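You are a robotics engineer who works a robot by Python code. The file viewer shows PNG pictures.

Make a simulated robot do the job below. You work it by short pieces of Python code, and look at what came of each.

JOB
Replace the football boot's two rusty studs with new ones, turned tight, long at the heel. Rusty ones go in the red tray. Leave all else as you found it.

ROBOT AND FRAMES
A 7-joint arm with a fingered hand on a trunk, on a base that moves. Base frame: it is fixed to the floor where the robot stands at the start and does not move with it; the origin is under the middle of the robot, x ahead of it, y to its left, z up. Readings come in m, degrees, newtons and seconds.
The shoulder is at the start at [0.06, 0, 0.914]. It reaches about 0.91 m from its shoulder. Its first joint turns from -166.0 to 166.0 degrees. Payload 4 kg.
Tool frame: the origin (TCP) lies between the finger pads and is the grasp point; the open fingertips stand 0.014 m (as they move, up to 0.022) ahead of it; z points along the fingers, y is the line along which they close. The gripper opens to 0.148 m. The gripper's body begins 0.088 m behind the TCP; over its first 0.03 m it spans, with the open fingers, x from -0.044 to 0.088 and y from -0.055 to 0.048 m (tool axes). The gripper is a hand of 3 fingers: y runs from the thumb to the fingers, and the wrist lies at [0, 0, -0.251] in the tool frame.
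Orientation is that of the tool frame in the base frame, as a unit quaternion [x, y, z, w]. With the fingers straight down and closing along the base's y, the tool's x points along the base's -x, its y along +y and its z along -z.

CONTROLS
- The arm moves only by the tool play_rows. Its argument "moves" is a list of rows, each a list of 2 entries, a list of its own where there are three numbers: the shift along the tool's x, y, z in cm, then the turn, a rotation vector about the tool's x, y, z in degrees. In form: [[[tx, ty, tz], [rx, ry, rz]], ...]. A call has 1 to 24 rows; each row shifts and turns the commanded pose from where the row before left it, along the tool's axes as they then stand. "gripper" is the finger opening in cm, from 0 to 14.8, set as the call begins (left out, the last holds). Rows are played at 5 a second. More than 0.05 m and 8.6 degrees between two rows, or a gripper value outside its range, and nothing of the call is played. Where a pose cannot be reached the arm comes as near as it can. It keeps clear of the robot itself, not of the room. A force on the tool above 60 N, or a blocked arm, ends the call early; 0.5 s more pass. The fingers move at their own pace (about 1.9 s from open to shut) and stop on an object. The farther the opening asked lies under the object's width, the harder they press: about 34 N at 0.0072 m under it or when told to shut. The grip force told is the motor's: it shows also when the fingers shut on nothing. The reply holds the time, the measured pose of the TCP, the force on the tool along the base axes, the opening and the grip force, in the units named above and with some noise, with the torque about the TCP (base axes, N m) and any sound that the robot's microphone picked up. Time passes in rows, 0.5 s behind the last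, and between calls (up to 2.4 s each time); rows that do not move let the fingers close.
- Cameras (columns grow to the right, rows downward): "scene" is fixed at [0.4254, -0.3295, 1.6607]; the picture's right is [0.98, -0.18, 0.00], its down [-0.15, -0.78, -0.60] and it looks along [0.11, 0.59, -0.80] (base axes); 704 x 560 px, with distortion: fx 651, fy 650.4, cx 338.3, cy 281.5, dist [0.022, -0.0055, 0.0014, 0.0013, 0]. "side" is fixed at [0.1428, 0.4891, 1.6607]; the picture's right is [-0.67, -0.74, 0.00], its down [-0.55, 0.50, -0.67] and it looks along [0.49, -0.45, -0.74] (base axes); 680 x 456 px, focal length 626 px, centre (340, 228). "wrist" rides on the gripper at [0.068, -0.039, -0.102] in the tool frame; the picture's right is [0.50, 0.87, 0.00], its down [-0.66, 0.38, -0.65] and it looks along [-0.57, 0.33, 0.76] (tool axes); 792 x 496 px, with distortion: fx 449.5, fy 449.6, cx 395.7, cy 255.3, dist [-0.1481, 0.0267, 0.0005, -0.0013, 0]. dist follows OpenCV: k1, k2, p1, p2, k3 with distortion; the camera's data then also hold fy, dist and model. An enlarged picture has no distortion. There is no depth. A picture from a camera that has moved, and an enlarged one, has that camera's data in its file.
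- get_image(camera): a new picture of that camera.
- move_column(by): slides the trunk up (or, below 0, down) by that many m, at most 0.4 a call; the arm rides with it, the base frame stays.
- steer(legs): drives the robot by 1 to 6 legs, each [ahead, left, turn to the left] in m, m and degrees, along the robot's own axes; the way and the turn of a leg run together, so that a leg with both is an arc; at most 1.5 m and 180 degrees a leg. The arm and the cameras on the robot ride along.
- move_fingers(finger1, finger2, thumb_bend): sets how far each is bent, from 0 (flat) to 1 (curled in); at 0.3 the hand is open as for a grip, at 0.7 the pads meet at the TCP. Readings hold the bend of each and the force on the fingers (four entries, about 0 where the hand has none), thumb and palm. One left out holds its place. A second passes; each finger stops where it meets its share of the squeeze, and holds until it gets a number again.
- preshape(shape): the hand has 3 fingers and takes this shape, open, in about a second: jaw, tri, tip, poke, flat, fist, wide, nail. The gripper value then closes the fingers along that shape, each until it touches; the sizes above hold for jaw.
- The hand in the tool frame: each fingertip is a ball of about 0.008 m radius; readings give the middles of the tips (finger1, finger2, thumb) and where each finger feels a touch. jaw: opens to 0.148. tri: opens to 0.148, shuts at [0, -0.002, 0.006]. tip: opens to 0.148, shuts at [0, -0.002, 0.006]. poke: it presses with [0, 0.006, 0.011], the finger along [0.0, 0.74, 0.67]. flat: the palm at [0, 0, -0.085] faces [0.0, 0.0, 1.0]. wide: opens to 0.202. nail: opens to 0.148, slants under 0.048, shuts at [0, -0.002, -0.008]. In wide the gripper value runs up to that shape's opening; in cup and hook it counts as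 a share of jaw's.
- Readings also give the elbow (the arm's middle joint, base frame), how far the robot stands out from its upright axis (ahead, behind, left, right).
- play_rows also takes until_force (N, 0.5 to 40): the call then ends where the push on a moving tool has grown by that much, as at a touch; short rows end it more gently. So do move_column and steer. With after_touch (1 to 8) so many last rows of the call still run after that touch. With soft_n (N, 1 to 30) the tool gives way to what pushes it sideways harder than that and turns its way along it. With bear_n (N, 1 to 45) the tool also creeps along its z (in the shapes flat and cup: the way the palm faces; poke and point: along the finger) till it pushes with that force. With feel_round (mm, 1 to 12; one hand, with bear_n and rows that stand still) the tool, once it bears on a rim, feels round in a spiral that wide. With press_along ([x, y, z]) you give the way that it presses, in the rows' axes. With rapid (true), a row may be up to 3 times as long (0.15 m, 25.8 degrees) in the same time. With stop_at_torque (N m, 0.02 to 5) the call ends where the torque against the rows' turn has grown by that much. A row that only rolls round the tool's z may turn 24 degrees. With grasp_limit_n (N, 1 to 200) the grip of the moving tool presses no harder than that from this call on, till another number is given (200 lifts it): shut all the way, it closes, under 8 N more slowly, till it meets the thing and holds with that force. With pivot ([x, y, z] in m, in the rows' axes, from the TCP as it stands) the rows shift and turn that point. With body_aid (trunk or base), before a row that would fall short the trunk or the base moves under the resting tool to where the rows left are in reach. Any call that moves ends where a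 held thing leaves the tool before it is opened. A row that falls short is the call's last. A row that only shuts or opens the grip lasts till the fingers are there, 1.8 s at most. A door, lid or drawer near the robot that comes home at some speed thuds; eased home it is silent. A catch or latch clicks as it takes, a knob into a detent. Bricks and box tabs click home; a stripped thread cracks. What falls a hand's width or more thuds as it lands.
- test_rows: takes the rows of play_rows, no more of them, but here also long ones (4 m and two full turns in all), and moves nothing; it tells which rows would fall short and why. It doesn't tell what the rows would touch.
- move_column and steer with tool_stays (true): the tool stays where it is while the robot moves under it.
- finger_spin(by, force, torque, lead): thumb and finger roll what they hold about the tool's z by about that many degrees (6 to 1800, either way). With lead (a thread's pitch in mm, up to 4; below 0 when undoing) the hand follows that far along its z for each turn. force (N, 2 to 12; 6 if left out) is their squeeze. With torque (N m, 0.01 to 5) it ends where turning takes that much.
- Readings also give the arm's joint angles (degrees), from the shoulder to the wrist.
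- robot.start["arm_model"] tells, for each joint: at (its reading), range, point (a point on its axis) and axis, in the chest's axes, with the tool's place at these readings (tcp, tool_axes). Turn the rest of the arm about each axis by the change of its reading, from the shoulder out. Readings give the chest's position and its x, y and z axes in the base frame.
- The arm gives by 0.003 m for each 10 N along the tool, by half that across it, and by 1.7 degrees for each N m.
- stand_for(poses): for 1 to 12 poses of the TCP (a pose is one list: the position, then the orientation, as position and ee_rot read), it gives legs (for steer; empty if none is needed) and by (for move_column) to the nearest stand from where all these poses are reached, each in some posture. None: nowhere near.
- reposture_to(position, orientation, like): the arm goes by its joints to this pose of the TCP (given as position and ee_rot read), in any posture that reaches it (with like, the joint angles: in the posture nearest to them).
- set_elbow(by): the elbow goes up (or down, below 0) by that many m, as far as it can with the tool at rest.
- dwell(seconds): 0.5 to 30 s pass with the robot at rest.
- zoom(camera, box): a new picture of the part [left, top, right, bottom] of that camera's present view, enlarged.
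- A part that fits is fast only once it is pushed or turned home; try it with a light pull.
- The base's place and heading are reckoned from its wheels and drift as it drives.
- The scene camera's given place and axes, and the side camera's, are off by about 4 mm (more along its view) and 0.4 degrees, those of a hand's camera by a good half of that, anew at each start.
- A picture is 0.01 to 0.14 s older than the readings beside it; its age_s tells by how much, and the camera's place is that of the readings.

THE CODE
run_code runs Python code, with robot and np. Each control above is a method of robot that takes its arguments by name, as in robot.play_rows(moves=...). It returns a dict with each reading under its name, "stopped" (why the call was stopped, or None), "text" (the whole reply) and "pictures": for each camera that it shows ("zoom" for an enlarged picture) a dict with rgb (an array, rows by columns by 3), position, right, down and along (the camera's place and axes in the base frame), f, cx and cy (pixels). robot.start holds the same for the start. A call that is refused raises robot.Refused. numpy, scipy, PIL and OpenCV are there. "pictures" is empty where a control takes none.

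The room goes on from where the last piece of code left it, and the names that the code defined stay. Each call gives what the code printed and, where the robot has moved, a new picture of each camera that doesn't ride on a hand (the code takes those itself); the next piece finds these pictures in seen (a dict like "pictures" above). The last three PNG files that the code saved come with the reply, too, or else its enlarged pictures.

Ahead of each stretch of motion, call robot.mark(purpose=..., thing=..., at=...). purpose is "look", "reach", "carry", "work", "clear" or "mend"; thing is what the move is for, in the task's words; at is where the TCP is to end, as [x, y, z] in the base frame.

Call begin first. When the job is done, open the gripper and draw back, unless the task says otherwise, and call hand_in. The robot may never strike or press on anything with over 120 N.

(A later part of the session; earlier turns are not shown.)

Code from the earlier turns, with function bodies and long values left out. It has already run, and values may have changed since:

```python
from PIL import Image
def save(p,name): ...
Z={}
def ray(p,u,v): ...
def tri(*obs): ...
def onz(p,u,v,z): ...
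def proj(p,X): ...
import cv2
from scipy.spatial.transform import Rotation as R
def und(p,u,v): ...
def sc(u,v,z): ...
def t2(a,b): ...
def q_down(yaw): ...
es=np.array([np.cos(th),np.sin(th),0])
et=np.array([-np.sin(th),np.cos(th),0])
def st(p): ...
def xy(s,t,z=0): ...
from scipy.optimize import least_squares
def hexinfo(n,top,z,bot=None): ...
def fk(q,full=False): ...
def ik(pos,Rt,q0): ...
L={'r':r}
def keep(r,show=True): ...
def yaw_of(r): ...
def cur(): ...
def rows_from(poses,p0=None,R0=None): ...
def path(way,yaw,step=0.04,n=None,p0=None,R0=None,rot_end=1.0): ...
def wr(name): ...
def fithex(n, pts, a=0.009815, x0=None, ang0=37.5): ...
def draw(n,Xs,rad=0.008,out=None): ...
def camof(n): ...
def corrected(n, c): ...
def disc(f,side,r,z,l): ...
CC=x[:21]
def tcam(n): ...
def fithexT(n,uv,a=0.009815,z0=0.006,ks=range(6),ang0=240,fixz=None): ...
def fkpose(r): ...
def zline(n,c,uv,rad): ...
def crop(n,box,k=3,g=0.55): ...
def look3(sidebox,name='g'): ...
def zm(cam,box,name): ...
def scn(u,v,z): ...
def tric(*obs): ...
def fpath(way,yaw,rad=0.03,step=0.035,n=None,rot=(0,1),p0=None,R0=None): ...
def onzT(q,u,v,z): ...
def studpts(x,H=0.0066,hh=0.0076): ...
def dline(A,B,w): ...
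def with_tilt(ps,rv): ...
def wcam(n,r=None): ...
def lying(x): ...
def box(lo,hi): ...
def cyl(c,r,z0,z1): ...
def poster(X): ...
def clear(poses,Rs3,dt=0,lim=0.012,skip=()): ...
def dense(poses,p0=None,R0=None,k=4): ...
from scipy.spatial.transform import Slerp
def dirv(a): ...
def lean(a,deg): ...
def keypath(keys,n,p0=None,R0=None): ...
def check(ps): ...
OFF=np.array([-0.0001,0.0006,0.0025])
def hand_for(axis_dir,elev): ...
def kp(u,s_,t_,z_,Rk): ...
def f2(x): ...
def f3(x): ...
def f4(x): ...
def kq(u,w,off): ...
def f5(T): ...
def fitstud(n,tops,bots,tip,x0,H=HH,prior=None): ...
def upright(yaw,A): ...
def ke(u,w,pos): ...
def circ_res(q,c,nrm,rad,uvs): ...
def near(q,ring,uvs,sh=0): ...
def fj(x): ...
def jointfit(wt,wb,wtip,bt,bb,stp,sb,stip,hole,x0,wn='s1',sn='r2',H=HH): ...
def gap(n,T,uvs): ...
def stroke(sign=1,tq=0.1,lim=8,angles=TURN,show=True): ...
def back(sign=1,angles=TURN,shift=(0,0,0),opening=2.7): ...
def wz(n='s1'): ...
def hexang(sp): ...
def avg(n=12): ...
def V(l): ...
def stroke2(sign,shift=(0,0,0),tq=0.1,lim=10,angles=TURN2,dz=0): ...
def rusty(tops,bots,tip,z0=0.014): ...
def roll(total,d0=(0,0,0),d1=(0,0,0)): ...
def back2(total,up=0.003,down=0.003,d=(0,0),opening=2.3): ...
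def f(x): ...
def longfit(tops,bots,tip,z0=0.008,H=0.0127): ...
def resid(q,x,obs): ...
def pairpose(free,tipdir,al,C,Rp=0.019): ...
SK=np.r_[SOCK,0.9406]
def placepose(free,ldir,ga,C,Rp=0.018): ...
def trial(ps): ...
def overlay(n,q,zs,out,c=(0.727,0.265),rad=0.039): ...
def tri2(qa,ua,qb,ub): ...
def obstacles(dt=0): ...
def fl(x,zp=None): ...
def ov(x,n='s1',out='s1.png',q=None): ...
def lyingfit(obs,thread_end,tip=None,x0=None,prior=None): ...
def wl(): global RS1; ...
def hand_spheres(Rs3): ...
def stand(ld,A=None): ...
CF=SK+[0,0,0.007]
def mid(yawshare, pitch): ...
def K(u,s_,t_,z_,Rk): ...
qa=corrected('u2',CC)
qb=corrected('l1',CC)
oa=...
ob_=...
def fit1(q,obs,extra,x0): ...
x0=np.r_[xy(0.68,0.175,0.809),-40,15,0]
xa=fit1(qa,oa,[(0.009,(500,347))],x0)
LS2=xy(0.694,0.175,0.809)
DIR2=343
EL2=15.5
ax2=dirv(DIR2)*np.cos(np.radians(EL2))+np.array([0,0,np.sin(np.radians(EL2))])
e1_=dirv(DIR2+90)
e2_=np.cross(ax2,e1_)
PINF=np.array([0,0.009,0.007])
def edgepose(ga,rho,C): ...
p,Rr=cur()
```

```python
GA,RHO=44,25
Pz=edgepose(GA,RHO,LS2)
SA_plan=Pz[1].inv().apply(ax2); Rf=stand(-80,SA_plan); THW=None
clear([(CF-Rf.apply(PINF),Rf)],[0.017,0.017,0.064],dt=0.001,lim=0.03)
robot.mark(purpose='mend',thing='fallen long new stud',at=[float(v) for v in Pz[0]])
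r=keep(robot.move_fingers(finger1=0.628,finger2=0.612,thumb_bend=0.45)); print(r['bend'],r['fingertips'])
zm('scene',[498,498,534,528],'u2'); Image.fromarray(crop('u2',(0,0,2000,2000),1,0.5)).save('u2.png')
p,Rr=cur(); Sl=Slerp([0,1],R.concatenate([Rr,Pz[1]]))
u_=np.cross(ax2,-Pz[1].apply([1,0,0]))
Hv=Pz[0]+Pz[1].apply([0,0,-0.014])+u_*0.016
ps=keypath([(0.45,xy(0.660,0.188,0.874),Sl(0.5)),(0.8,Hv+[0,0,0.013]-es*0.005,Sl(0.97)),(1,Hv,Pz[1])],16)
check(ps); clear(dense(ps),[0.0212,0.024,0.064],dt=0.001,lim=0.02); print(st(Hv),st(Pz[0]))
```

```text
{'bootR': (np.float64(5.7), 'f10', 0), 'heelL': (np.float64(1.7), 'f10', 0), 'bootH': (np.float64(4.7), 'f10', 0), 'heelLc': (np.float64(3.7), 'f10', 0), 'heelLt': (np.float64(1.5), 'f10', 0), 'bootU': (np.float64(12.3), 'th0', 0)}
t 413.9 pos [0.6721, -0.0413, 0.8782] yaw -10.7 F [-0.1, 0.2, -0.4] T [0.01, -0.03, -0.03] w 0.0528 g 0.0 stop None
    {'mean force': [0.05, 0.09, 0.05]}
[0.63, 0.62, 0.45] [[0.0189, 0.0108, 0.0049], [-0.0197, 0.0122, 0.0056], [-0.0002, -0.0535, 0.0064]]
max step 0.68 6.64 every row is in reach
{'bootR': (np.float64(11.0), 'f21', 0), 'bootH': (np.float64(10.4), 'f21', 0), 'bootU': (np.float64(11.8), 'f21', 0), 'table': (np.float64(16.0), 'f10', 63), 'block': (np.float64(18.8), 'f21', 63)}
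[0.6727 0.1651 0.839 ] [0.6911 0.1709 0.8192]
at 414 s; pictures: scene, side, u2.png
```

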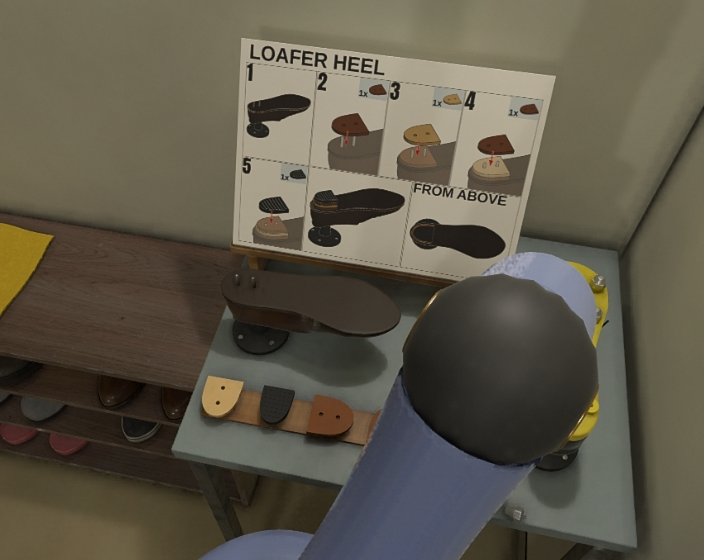

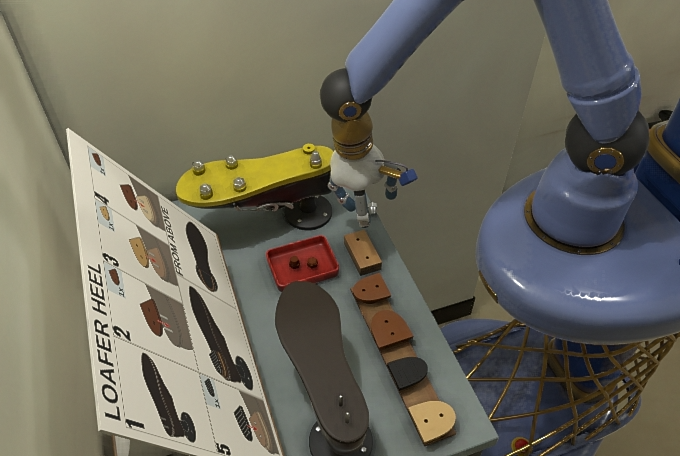

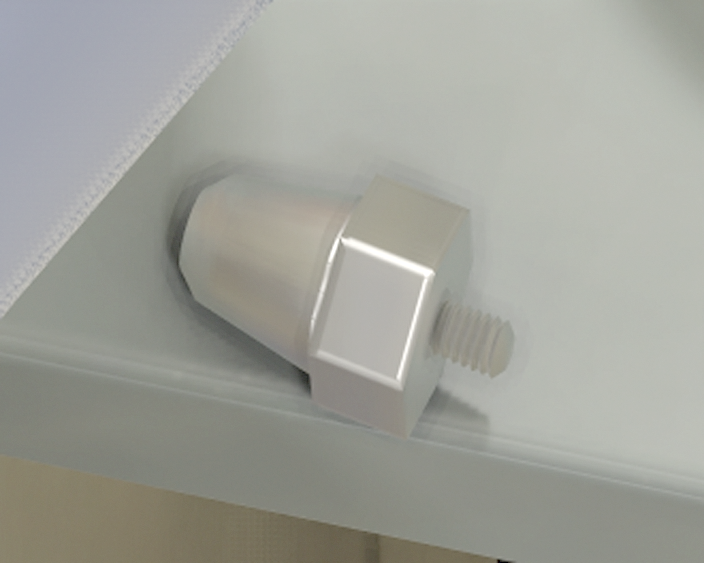

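```python
r=keep(robot.play_rows(moves=rows_from(ps))); print(st(np.array(r['position'])),r['bend'],r['fingertips'],r['joint angles'])
print('orientation error',np.degrees((Pz[1].inv()*cur()[1]).as_rotvec()))
wr('w17'); zm('wrist',[350,110,510,240],'s1'); Image.fromarray(crop('s1',(0,0,2000,2000),1,0.7)).save('s1.png'); RS1=L['r']; zm('scene',[470,460,570,540],'u2')
```

```text
t 417.6 pos [0.6841, -0.1054, 0.8388] yaw 21.5 F [0.6, -0.6, -0.2] T [0.02, 0.01, 0.0] w 0.0529 g 0.1 stop None
    {"joints allow a turn about the tool's z of": [130.0, -210.0]}
[0.6726 0.1632 0.8388] [0.62, 0.61, 0.45] [[0.0189, 0.0108, 0.0049], [-0.0208, 0.0125, 0.0058], [-0.0002, -0.0535, 0.0064]] [-6.8, 48.3, 0.7, 142.7, -89.2, 65.5, 38.5]
orientation error [ 0.03   -0.0762 -0.2501]
at 418 s; pictures: scene, side, w17.png, s1.png, u2.png
```

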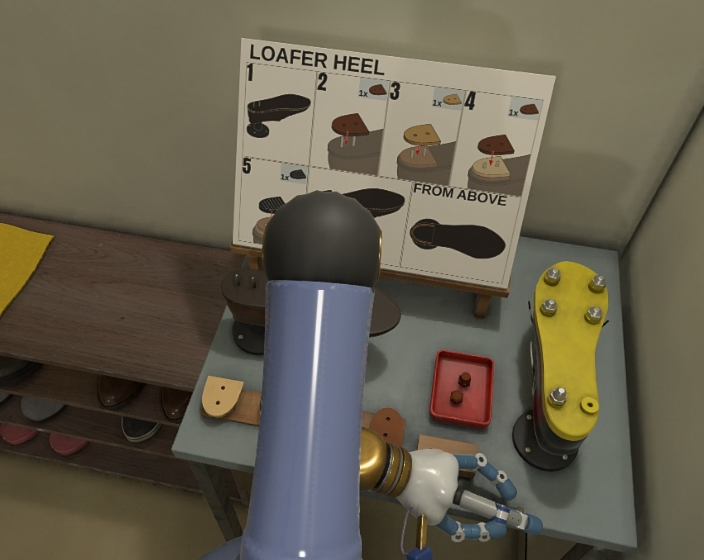

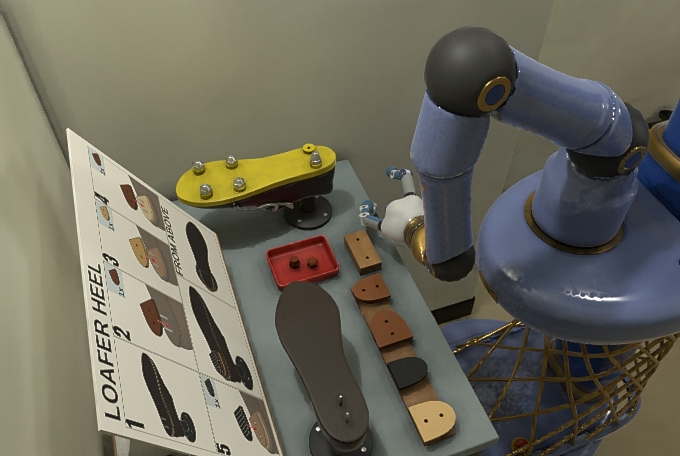

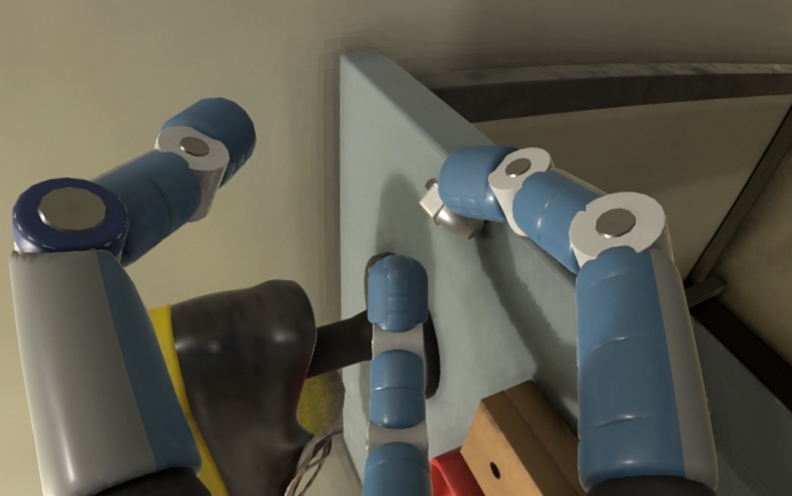

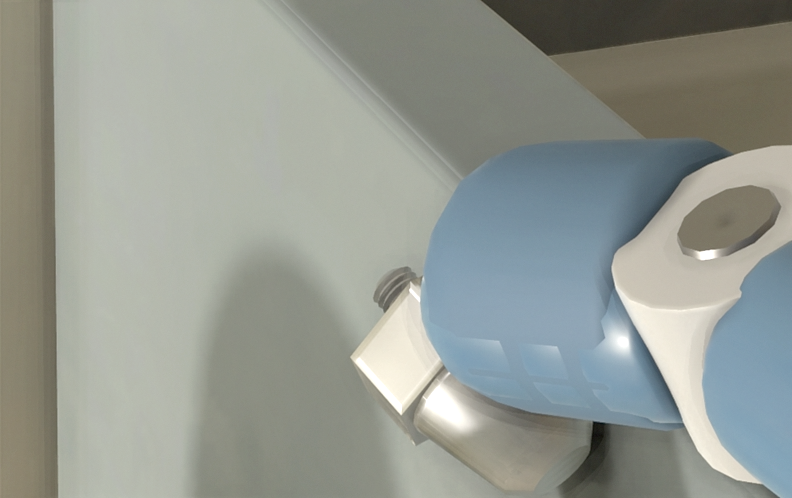

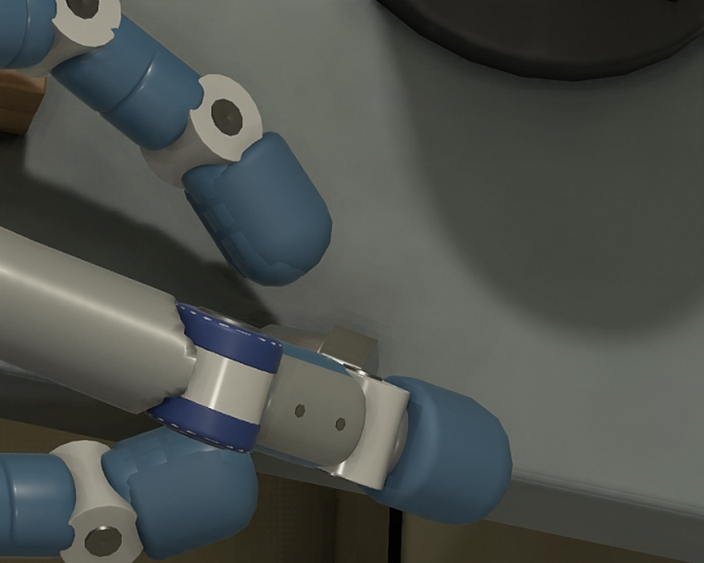

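```python
xs_=np.r_[xa[:3],DIR2-22.4-360,EL2,0]; axS,cS=lying(xs_)
def relfit(wobs,wextra,balls,edge=(),show=True):
    """D: stud (reading frame) minus stud (scene frame)"""
    p,Rr=cur(); qw=wcam('s1',RS1); qa=corrected('u2',CC); o_=Rr.apply(OFF); tips=np.array(L['r']['fingertips'])
    def f(D):
        o=[(proj(qw,cS(k,d)+D+o_)-uv)/4 for k,d,uv in wobs]+[(proj(qw,xs_[:3]+axS*d+D+o_)-uv)/7 for d,uv in wextra]
        o+=[(proj(qa,p+Rr.apply(tips[i])-D)-uv)/5 for i,uv in balls]
        for uv in edge:
            A_,B_=[proj(qw,xy(s_,0.1680,0.7997)+D+o_) for s_ in (0.70,0.78)]; e=(B_-A_)/np.linalg.norm(B_-A_); v=np.array(uv)-A_; o.append([(e[0]*v[1]-e[1]*v[0])/8])
        return np.concatenate(o)
    s=least_squares(f,[0,0,0],x_scale=.001); D=s.x; SCt=Rr.inv().apply(xs_[:3]+D-p)
    n=-Rr.apply([1,0,0]); u=np.cross(ax2,n); d=Rr.apply(SCt-PINF)
    print('D',st(D),np.round(s.fun,1)); print('stud in tool',SCt,'| stud-pinch: axial(+thread)',round(d@ax2*1000,1),'inward',round(d@n*1000,1),'up',round(d@u*1000,1))
    return d
wobs=[(0,.004,(350,358)),(0,-.004,(401,416)),(5,.004,(413,278)),(1,-.004,(416,445))]
d=relfit(wobs,[],[(1,(276,230)),(0,(203,483))])
d=relfit(wobs,[],[(1,(276,230)),(0,(203,483))],edge=[(272,0),(458,184)])
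d=relfit(wobs,[],[],edge=[(272,0),(458,184)])
im=crop('u2',(0,0,2000,2000),1,0.6).copy(); qa=corrected('u2',CC); p,Rr=cur()
for t_,uv in zip(L['r']['fingertips'],[(203,483),(276,230),(455,467)]):
    X=p+Rr.apply(t_); cc=proj(qa,X); rr=np.linalg.norm(proj(qa,X+qa['right']*0.008)-cc); print(cc,rr)
    cv2.circle(im,tuple(int(v) for v in cc),int(rr),(255,255,0),1); cv2.circle(im,uv,int(rr),(255,0,0),1)
Image.fromarray(im).save('u2.png')
```

```text
D [ 0.0012 -0.0006 -0.    ] [ 0.1 -0.1  0.3  0.1 -0.5  0.9  0.1  0.3 -1.8  2.1  0.6 -4.6]
stud in tool [-0.001   0.0201  0.0337] | stud-pinch: axial(+thread) 11.5 inward 1.0 up -26.5
D [ 0.0012 -0.0006 -0.    ] [ 0.2 -0.1  0.4  0.  -0.4  0.9  0.1  0.3 -1.7  2.1  0.6 -4.6  0.1  0.6]
stud in tool [-0.001   0.0201  0.0337] | stud-pinch: axial(+thread) 11.5 inward 1.0 up -26.5
D [-0.0003 -0.002   0.001 ] [-0.1 -0.4  0.3 -0.1 -0.4  0.2  0.1  0.3 -0.2  0.2]
stud in tool [0.0001 0.0192 0.0319] | stud-pinch: axial(+thread) 10.8 inward -0.1 up -24.6
[212.4463 464.5887] 44.72606976786028
[273.7312 245.0179] 44.21225248022074
[455.5476 452.7346] 48.05739813227501
at 418 s; pictures: u2.png
```

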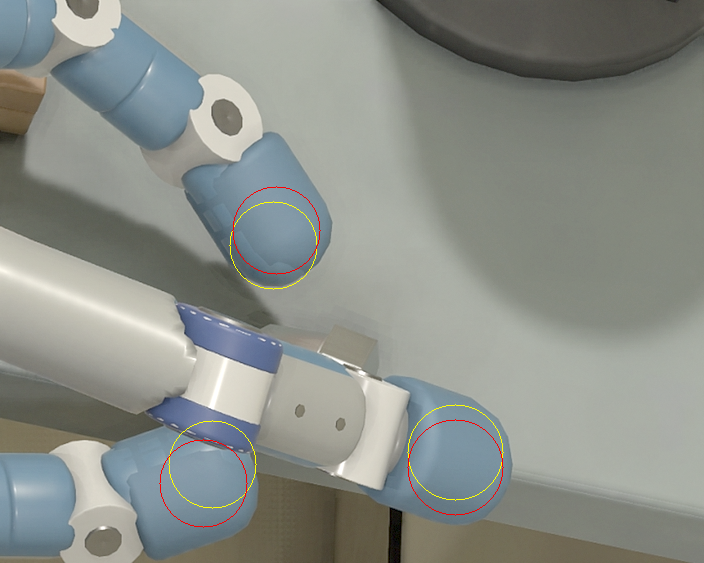

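```python
p,Rr=cur(); n_=-Rr.apply([1,0,0]); u_=np.cross(ax2,n_)
tot=ax2*0.011+n_*0.0003
way=[p+tot*0.3-u_*0.003,p+tot*0.65-u_*0.007,p+tot*0.9-u_*0.011,p+tot-u_*0.0145,p+tot-u_*0.0165]
ps=[(w,Rr) for w in way]; t=trial(ps); print(t[:40])
if t.startswith('every'):
    r=keep(robot.play_rows(moves=rows_from(ps),until_force=1.5)); print(st(np.array(r['position'])),r['fingertips'],r['finger forces'])
zm('wrist',[350,150,510,280],'s1'); Image.fromarray(crop('s1',(0,0,2000,2000),1,0.7)).save('s1.png'); RS1=L['r']; zm('scene',[470,460,570,540],'u2'); Image.fromarray(crop('u2',(0,0,2000,2000),1,0.6)).save('u2.png'); zm('side',[355,185,405,225],'l1'); Image.fromarray(crop('l1',(0,0,2000,2000),1,0.6)).save('l1.png')
```

```text
every row is in reach
fingertips at the 
t 418.9 pos [0.7001, -0.1093, 0.8276] yaw 21.5 F [-0.2, -0.6, 0.5] T [0.0, 0.01, -0.01] w 0.0529 g 0.1 stop None
    {"joints allow a turn about the tool's z of": [130.0, -210.0]}
[0.6889 0.1657 0.8276] [[0.0189, 0.0108, 0.0049], [-0.0208, 0.0125, 0.0058], [-0.0002, -0.0535, 0.0064]] [0.1, 0.0, 0.0, 0.0, 0.0, 0.0]
at 419 s; pictures: scene, side, s1.png, u2.png, l1.png
```

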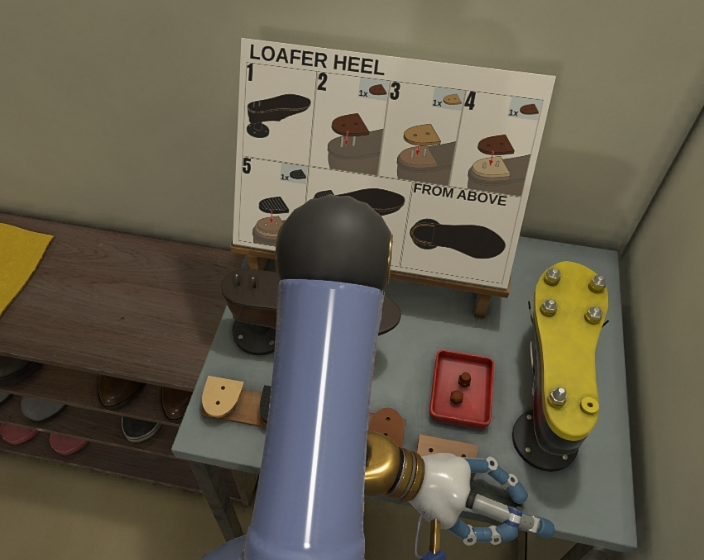

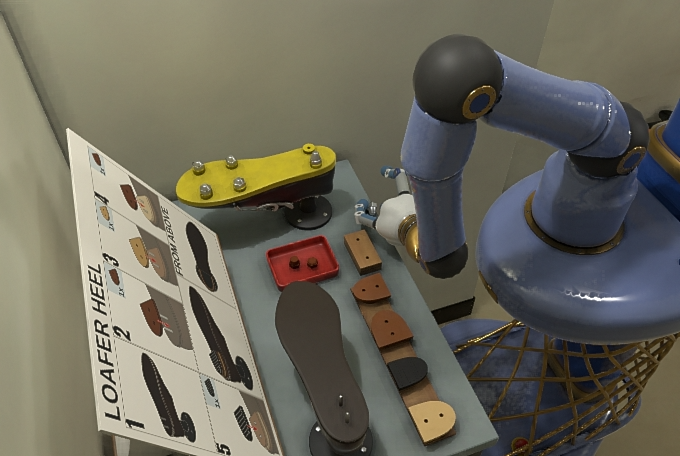

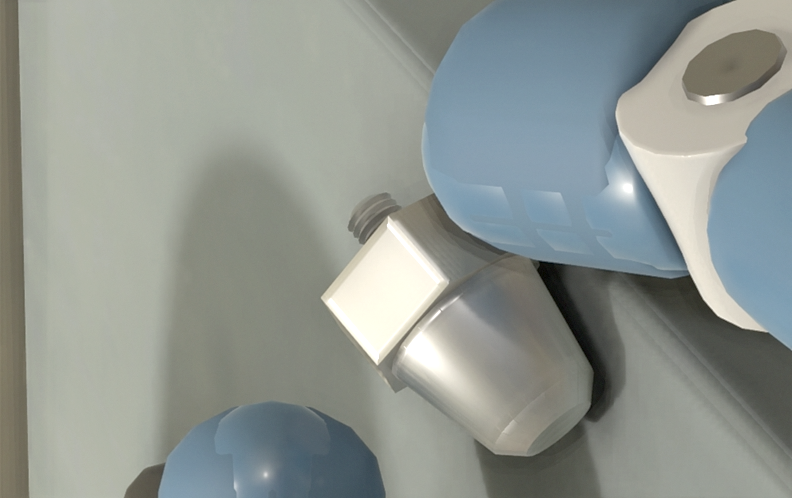

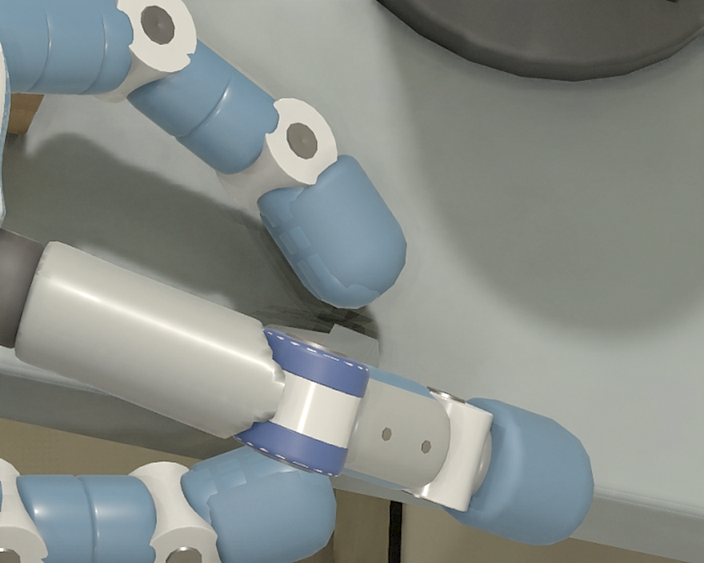

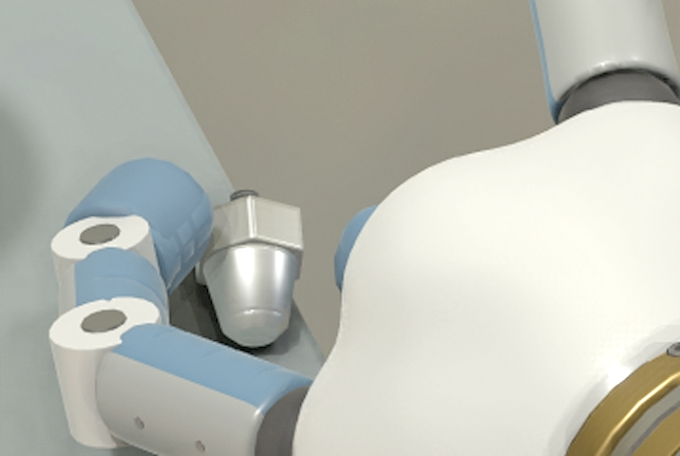

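```python
wobs=[(0,.004,(321,298)),(0,-.004,(378,365)),(5,.004,(388,216)),(5,-.004,(448,283)),(1,-.004,(396,393))]
d1=relfit(wobs,[(-0.0167,(562,425))],[(1,(349.7,264)),(0,(289,487))],edge=[(357,0),(430,75),(640,290),(785,470)])
d2=relfit(wobs,[(-0.0167,(562,425))],[],edge=[(357,0),(430,75),(640,290),(785,470)])
# side camera: finger silhouettes against the stud
qb=corrected('l1',CC); p,Rr=cur(); im=crop('l1',(0,0,2000,2000),1,0.6).copy()
sh=np.array([251.,196])-proj(qb,cS(0,.004)); print('side shift',sh)
for D,col in ((d1,(255,255,0)),(d2,(255,0,0))):
    for t_ in L['r']['fingertips'][:2]:
        X=xs_[:3]-D+Rr.apply(np.array(t_)-PINF); cc=proj(qb,X)+sh; rr=np.linalg.norm(proj(qb,X+qb['right']*0.008)+sh-cc); cv2.circle(im,tuple(int(v) for v in cc),int(rr),col,1)
Image.fromarray(cv2.resize(im[120:380,60:440],None,fx=2,fy=2,interpolation=cv2.INTER_CUBIC)).save('l1.png')
```

```text
D [ 0.0011 -0.0022  0.0003] [-0.  -0.1  0.3  0.3  0.3 -0.4  0.7  0.1  0.2  0.2 -0.2  0.2 -0.8 -1.1
 -0.6 -2.3  0.6  1.   2.1  0.2]
stud in tool [0.0006 0.0152 0.0139] | stud-pinch: axial(+thread) 0.7 inward -0.6 up -9.3
D [-0.     -0.0034  0.0011] [-0.4 -0.3  0.2  0.2  0.2 -0.9  0.8 -0.2  0.1  0.2  0.1  0.2  0.3  0.7
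  1.8 -0.2]
stud in tool [0.0015 0.0145 0.0125] | stud-pinch: axial(+thread) 0.2 inward -1.5 up -7.8
side shift [-4.645   6.0974]
at 419 s; pictures: l1.png
```

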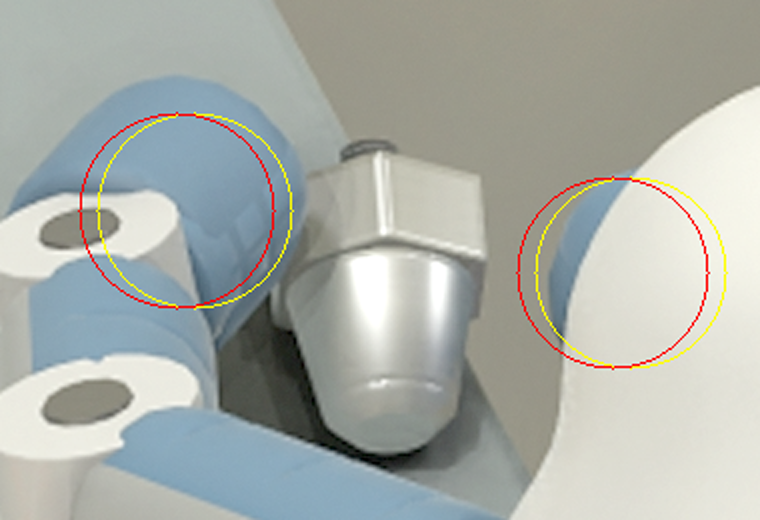

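```python
p,Rr=cur(); tot=ax2*0.0004-u_*0.0092
ps=[(p+tot*k,Rr) for k in (0.3,0.6,0.85,1)]
r=keep(robot.play_rows(moves=rows_from(ps),until_force=1.5)); print(st(np.array(r['position'])),r['fingertips'],r['finger forces'])
def three():
    global RS1
    zm('wrist',[350,160,510,290],'s1'); Image.fromarray(crop('s1',(0,0,2000,2000),1,0.7)).save('s1.png'); RS1=L['r']; zm('scene',[470,460,570,540],'u2'); Image.fromarray(crop('u2',(0,0,2000,2000),1,0.6)).save('u2.png'); zm('side',[355,185,405,225],'l1'); Image.fromarray(crop('l1',(0,0,2000,2000),1,0.6)).save('l1.png')
three()
```

```text
t 420.0 pos [0.7052, -0.1048, 0.8197] yaw 21.3 F [-1.3, 0.9, 0.0] T [-0.04, 0.03, -0.01] w 0.0529 g 0.0 stop None
    {"joints allow a turn about the tool's z of": [130.0, -210.0]}
[0.6919 0.1718 0.8197] [[0.0189, 0.0108, 0.0049], [-0.0208, 0.0125, 0.0058], [-0.0002, -0.0535, 0.0064]] [0.0, 0.1, 0.1, 0.1, 0.0, 0.0]
at 420 s; pictures: scene, side, s1.png, u2.png, l1.png
```

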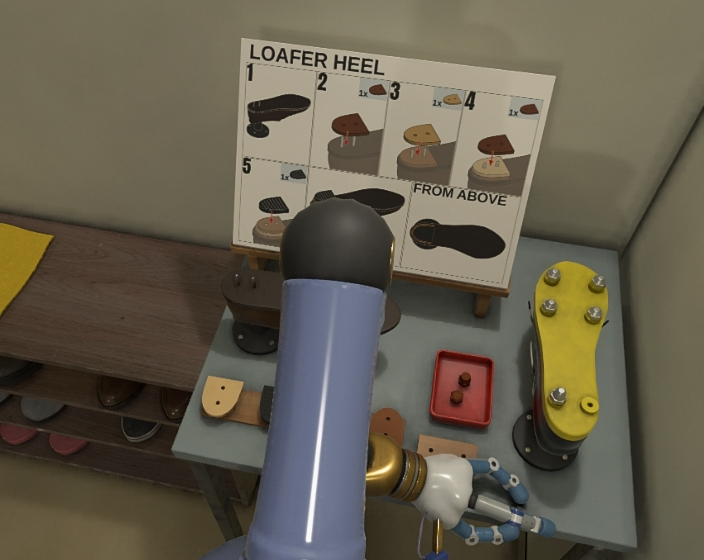

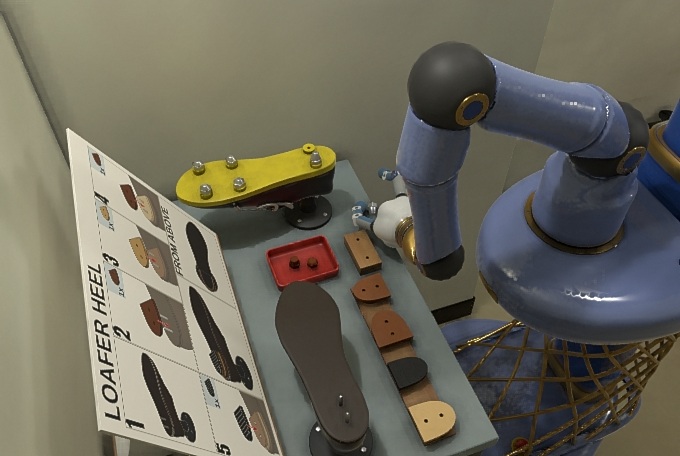

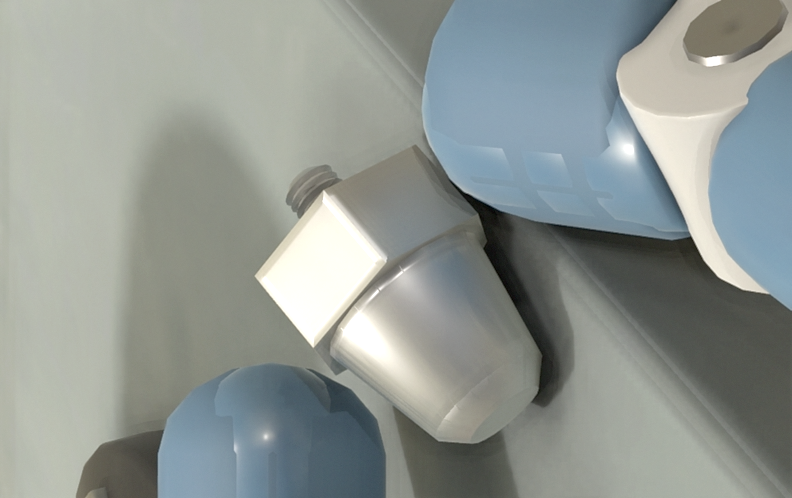

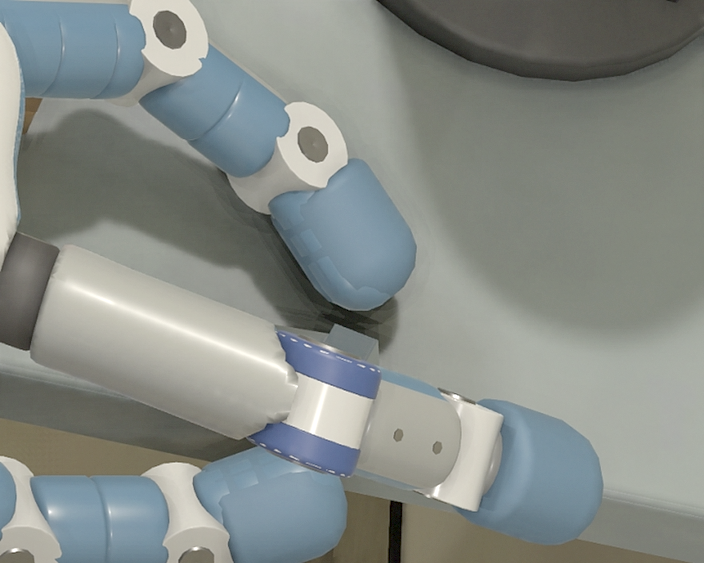

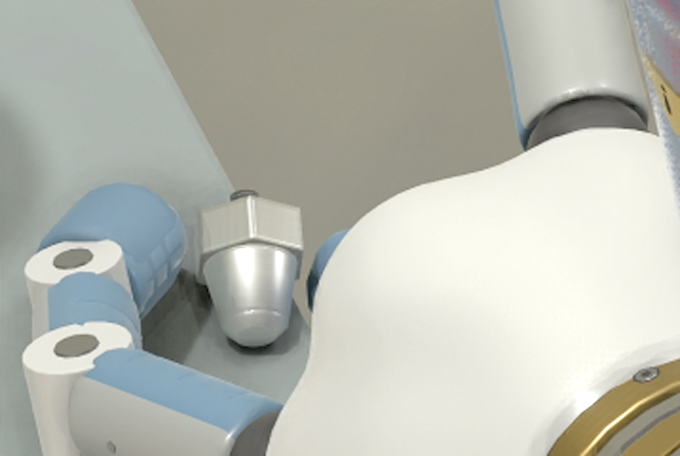

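```python
wobs=[(0,.004,(254,276)),(0,-.004,(314,347)),(5,.004,(325,190)),(5,-.004,(388,259)),(1,-.004,(335,375)),(4,.004,(416,145)),(4,-.004,(479,215))]
d1=relfit(wobs,[(-0.0167,(508,410))],[(1,(359.5,266)),(0,(301,488))],edge=[(332,0),(420,92),(600,275),(790,465)])
qb=corrected('l1',CC); p,Rr=cur(); im=crop('l1',(0,0,2000,2000),1,0.6).copy()
for t_ in L['r']['fingertips'][:2]:
    X=xs_[:3]-d1+Rr.apply(np.array(t_)-PINF); cc=proj(qb,X)+sh; rr=np.linalg.norm(proj(qb,X+qb['right']*0.008)+sh-cc); cv2.circle(im,tuple(int(v) for v in cc),int(rr),(255,255,0),1)
Image.fromarray(cv2.resize(im[120:380,60:440],None,fx=2,fy=2,interpolation=cv2.INTER_CUBIC)).save('l1.png')
```

```text
D [0.0005 0.0007 0.0004] [ 0.4 -0.   0.5  0.3  0.  -0.5  0.3  0.6  0.9  0.3  0.5 -1.2  0.7 -1.2
  0.   0.2 -0.5 -1.1 -0.7 -2.5  0.1  0.8  2.6  4.8]
stud in tool [0.0008 0.0087 0.0072] | stud-pinch: axial(+thread) 0.3 inward -0.8 up 0.1
at 420 s; pictures: l1.png
```

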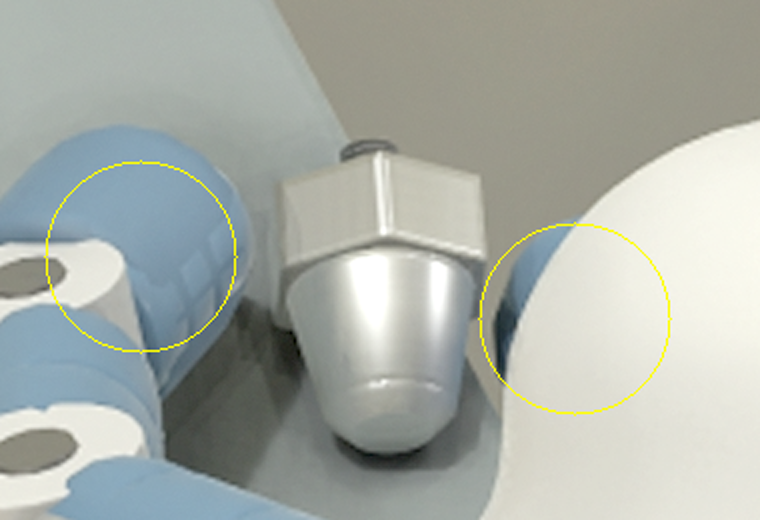

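```python
Z['s0']=Z['s1']
r=keep(robot.move_fingers(finger1=0.666,finger2=0.666)); print(r['bend'],r['fingertips'],r['finger forces'])
three()
```

```text
t 421.2 pos [0.7052, -0.1047, 0.8194] yaw 21.3 F [-0.1, -0.1, -0.5] T [0.0, -0.01, -0.02] w 0.0483 g 1.9 stop None
    {'mean force': [-0.18, -0.15, 0.01], 'touch': [[0.0086, 0.0068, 0.006], [-0.0092, 0.0073, 0.0064], None]}
[0.65, 0.65, 0.45] [[0.0153, 0.0081, 0.0056], [-0.0142, 0.0078, 0.0065], [-0.0002, -0.0535, 0.0064]] [2.4, 2.3, 0.0, 0.1, 0.0, 0.0]
at 421 s; pictures: scene, side, s1.png, u2.png, l1.png
```

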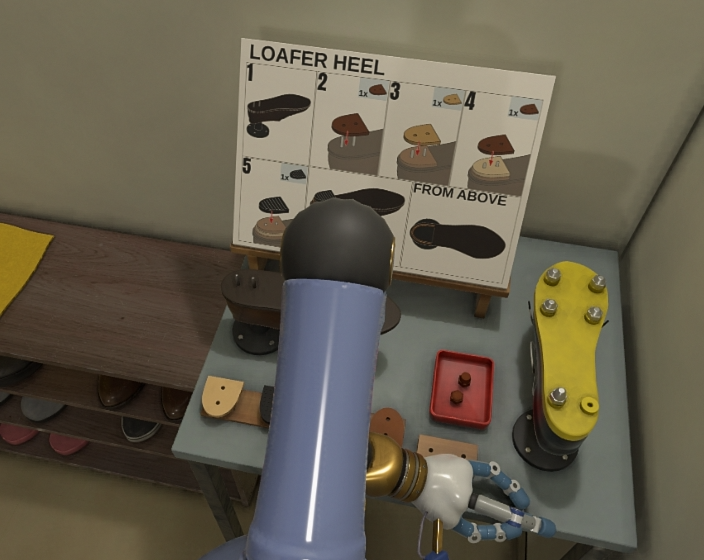

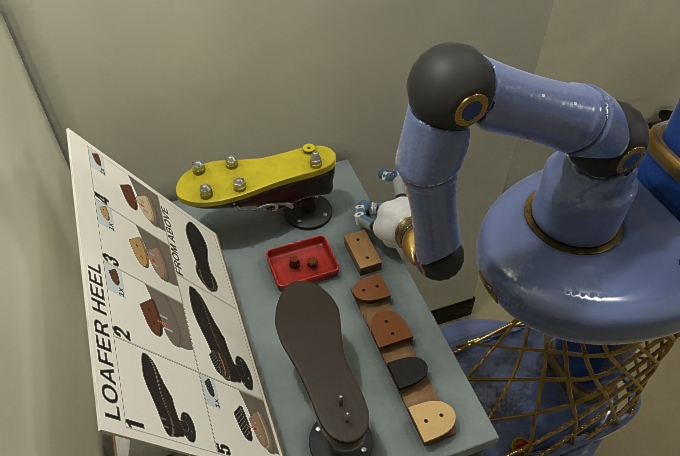

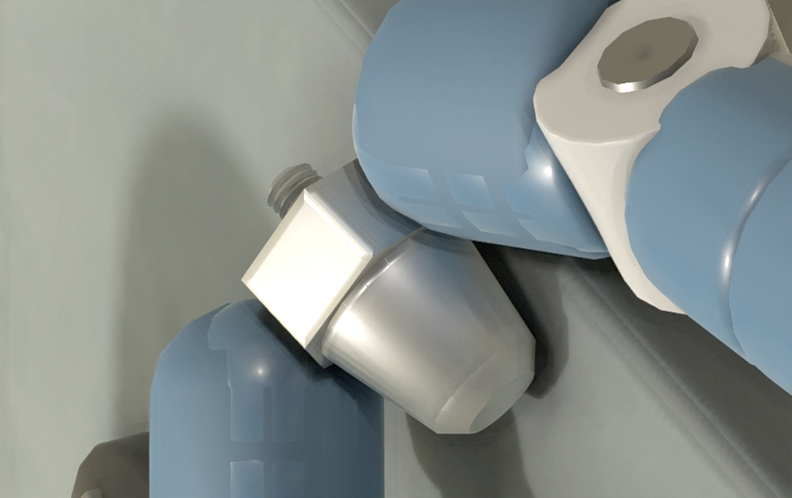

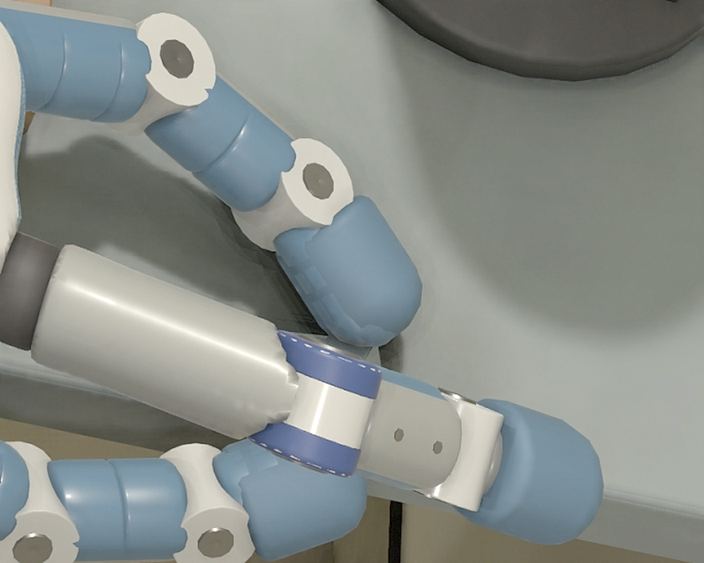

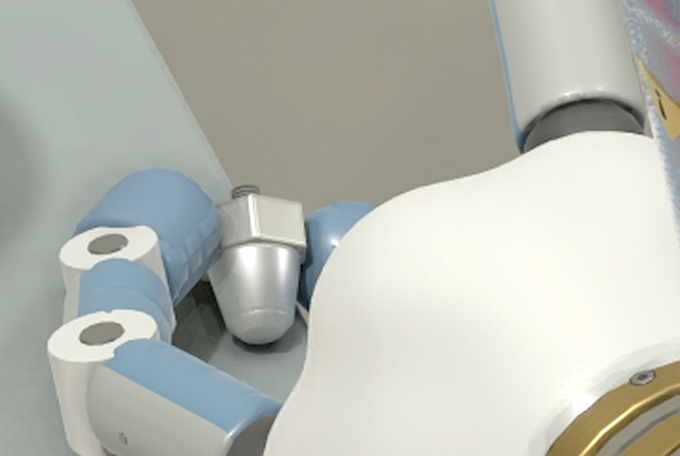

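```python
p,Rr=cur(); Z['s0']=Z['s1']
ps=[(p+u_*0.002+[0,0,0.001],Rr),(p+u_*0.004+[0,0,0.004]+et*0.002,Rr),(p+u_*0.004+[0,0,0.010]+et*0.008-es*0.002,Rr),(p+u_*0.004+[0,0,0.016]+et*0.016-es*0.005,Rr),(p+u_*0.004+[0,0,0.020]+et*0.021-es*0.007,Rr)]
clear(dense(ps),[0.017,0.017,0.0535],dt=0.001,lim=0.012); t=trial(ps); print(t[:40])
if t.startswith('every'):
    robot.mark(purpose='carry',thing='long new stud',at=[float(v) for v in CF-Rf.apply(PINF)])
    r=keep(robot.play_rows(moves=rows_from(ps))); print(st(np.array(r['position'])),r['bend'],r['fingertips'],r['finger forces'])
three(); Image.fromarray(np.hstack([crop(n,(200,120,600,470),1.8,0.7) for n in ['s0','s1']])).save('s3.png')
```

```text
{'table': (np.float64(-1.8), 'f10', 0), 'block': (np.float64(8.8), 'f22', 0)}
every row is in reach
fingertips at the 
t 422.6 pos [0.704, -0.0857, 0.8446] yaw 21.6 F [-0.4, -0.2, -0.9] T [0.01, 0.0, 0.01] w 0.0499 g 3.7 stop None
    {'touch': [[0.0079, 0.0085, 0.0066], [-0.009, 0.0089, 0.0066], None], "joints allow a turn about the tool's z of": [140.0, -200.0]}
[0.6835 0.189  0.8446] [0.65, 0.65, 0.45] [[0.0139, 0.0089, 0.0071], [-0.0142, 0.0078, 0.0065], [-0.0002, -0.0535, 0.0064]] [4.2, 3.8, 0.1, 0.1, 0.0, 0.0]
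at 423 s; pictures: scene, side, u2.png, l1.png, s3.png
```

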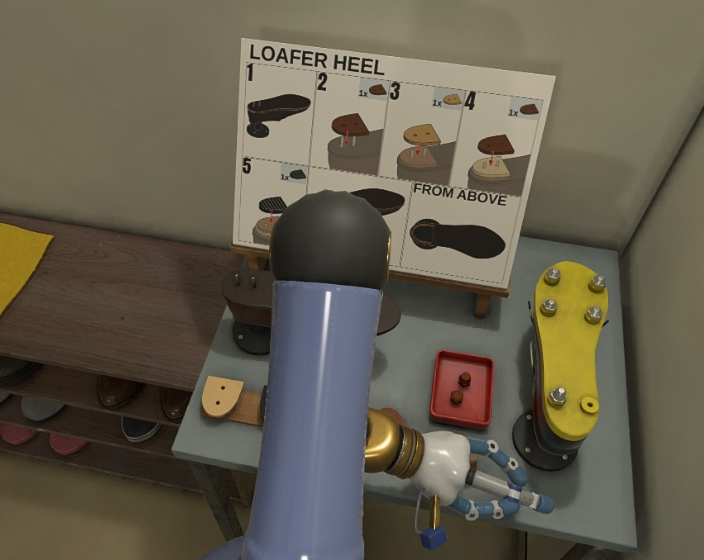

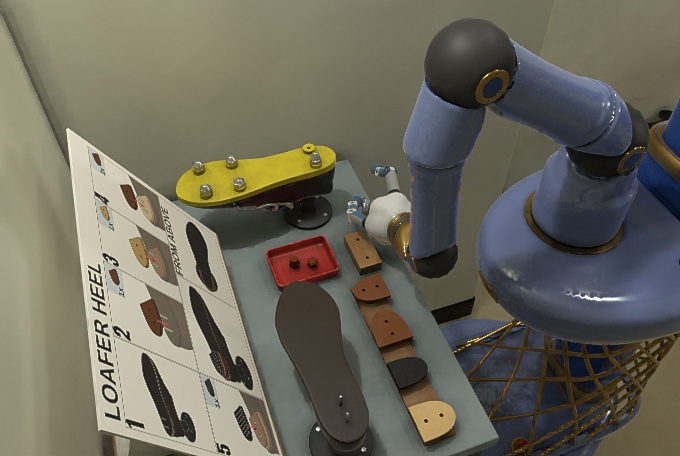

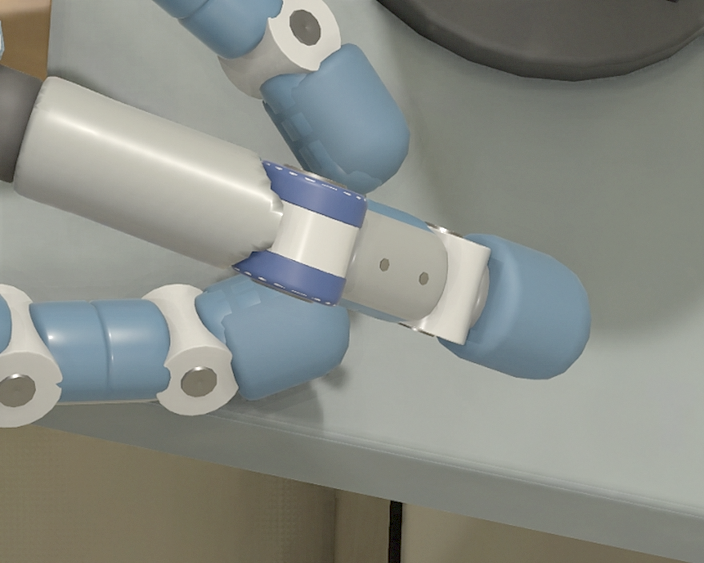

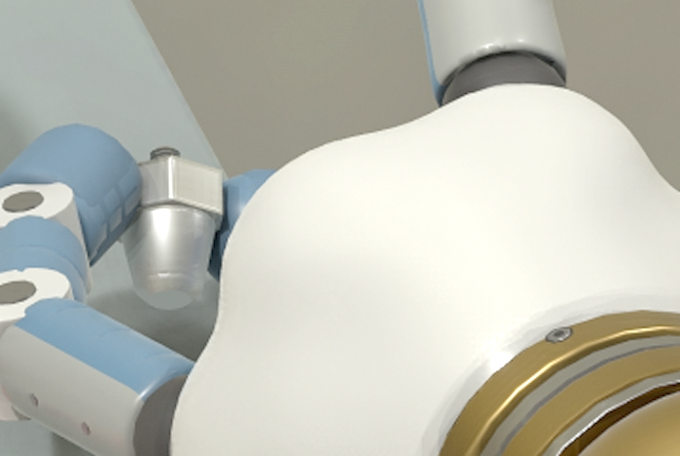

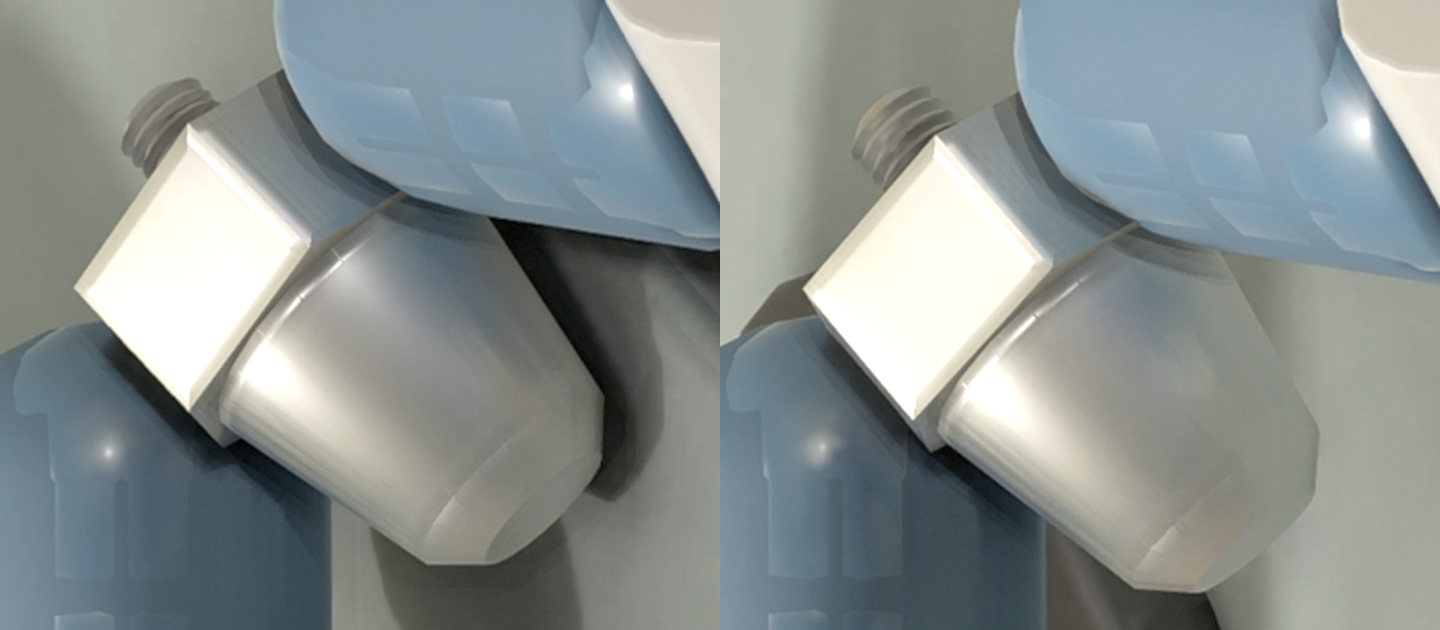

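```python
p,Rr=cur(); cv=lambda u,v:(200+(u-720)/1.8,120+v/1.8)
obs=[(0,.004,cv(803,289)),(0,-.004,cv(917,419)),(5,.004,cv(938,133)),(5,-.004,cv(1053,263)),(1,-.004,cv(932,452))]
x0=np.r_[p+Rr.apply(np.array([-0.0003,0.0087,0.007])+OFF),DIR2-22.4-360,EL2,0]
x,SC,SA=lyingfit(obs,None,tip=cv(1262,535),x0=x0,prior=lambda x:[((Rr.inv().apply(x[:3]-p)-OFF)[0]+0.0003)/0.0003]); ov(x)
print('gamma',np.degrees(np.arccos(SA[2])))
Rf=stand(-80); print('rotation',np.degrees((Rr.inv()*Rf).magnitude()))
Sl=Slerp([0,1],R.concatenate([Rr,Rf])); sk=st(SK)
keys=[K(0.15,0.678,0.200,0.856,Sl(0.12)),K(0.42,0.668,0.213,0.935,Sl(0.48)),K(0.62,0.692,0.235,0.985,Sl(0.78)),K(0.8,0.738,0.262,0.984,Sl(0.98)),K(0.91,sk[0],sk[1]-0.001,0.969,Rf),K(1,sk[0],sk[1],0.9565,Rf)]
ps=keypath(keys,24); check(ps); clear(dense(ps),[0.017,0.017,0.0535],dt=0.001,lim=0.025)
for q_ in ps[::3]: print(np.round(st(q_[0]+q_[1].apply(SC)),3),np.round(st(q_[0]+q_[1].apply([0,0,-0.251])),3))
```

```text
SC [-0.0002  0.0078  0.0078] SA [ 0.0492 -0.7658  0.6412] dir 337.8 elev 19.8 spin -4.3 [-1.2 -1.9 -0.4 -0.7 -1.1 -0.3  2.3  2.4  1.8  2.1 -2.7 -3.1  0.2]
gamma 50.11864426929405
rotation 112.28566911335406
max step 1.39 7.02 would fall short: row 8 (row 8: joint 4 at its end (1 is at the shoulder); short by 0.014 m and 6.0 degrees; another posture of the arm reaches the last pose; with body_aid the robot looks for a place from which the rows are in reach)
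{'table': (np.float64(14.9), 'f10', 0), 'bootH': (np.float64(1.2), 'th0', 89), 'heelLt': (np.float64(5.7), 'f10', 95), 'bootU': (np.float64(2.7), 'th0', 95), 'heelLc': (np.float64(8.6), 'f10', 95), 'heelL': (np.float64(7.2), 'f10', 95), 'bootR': (np.float64(15.2), 'f10', 95)}
[0.685 0.195 0.839] [0.458 0.181 0.964]
[0.677 0.201 0.859] [0.474 0.177 1.018]
[0.672 0.207 0.895] [0.514 0.159 1.094]
[0.668 0.213 0.934] [0.561 0.132 1.155]
[0.678 0.225 0.972] [0.629 0.101 1.194]
[0.703 0.242 0.986] [0.701 0.077 1.186]
[0.737 0.261 0.984] [0.767 0.066 1.152]
[0.748 0.277 0.968] [0.784 0.076 1.128]
at 423 s; pictures: scene, side, s1.png
```

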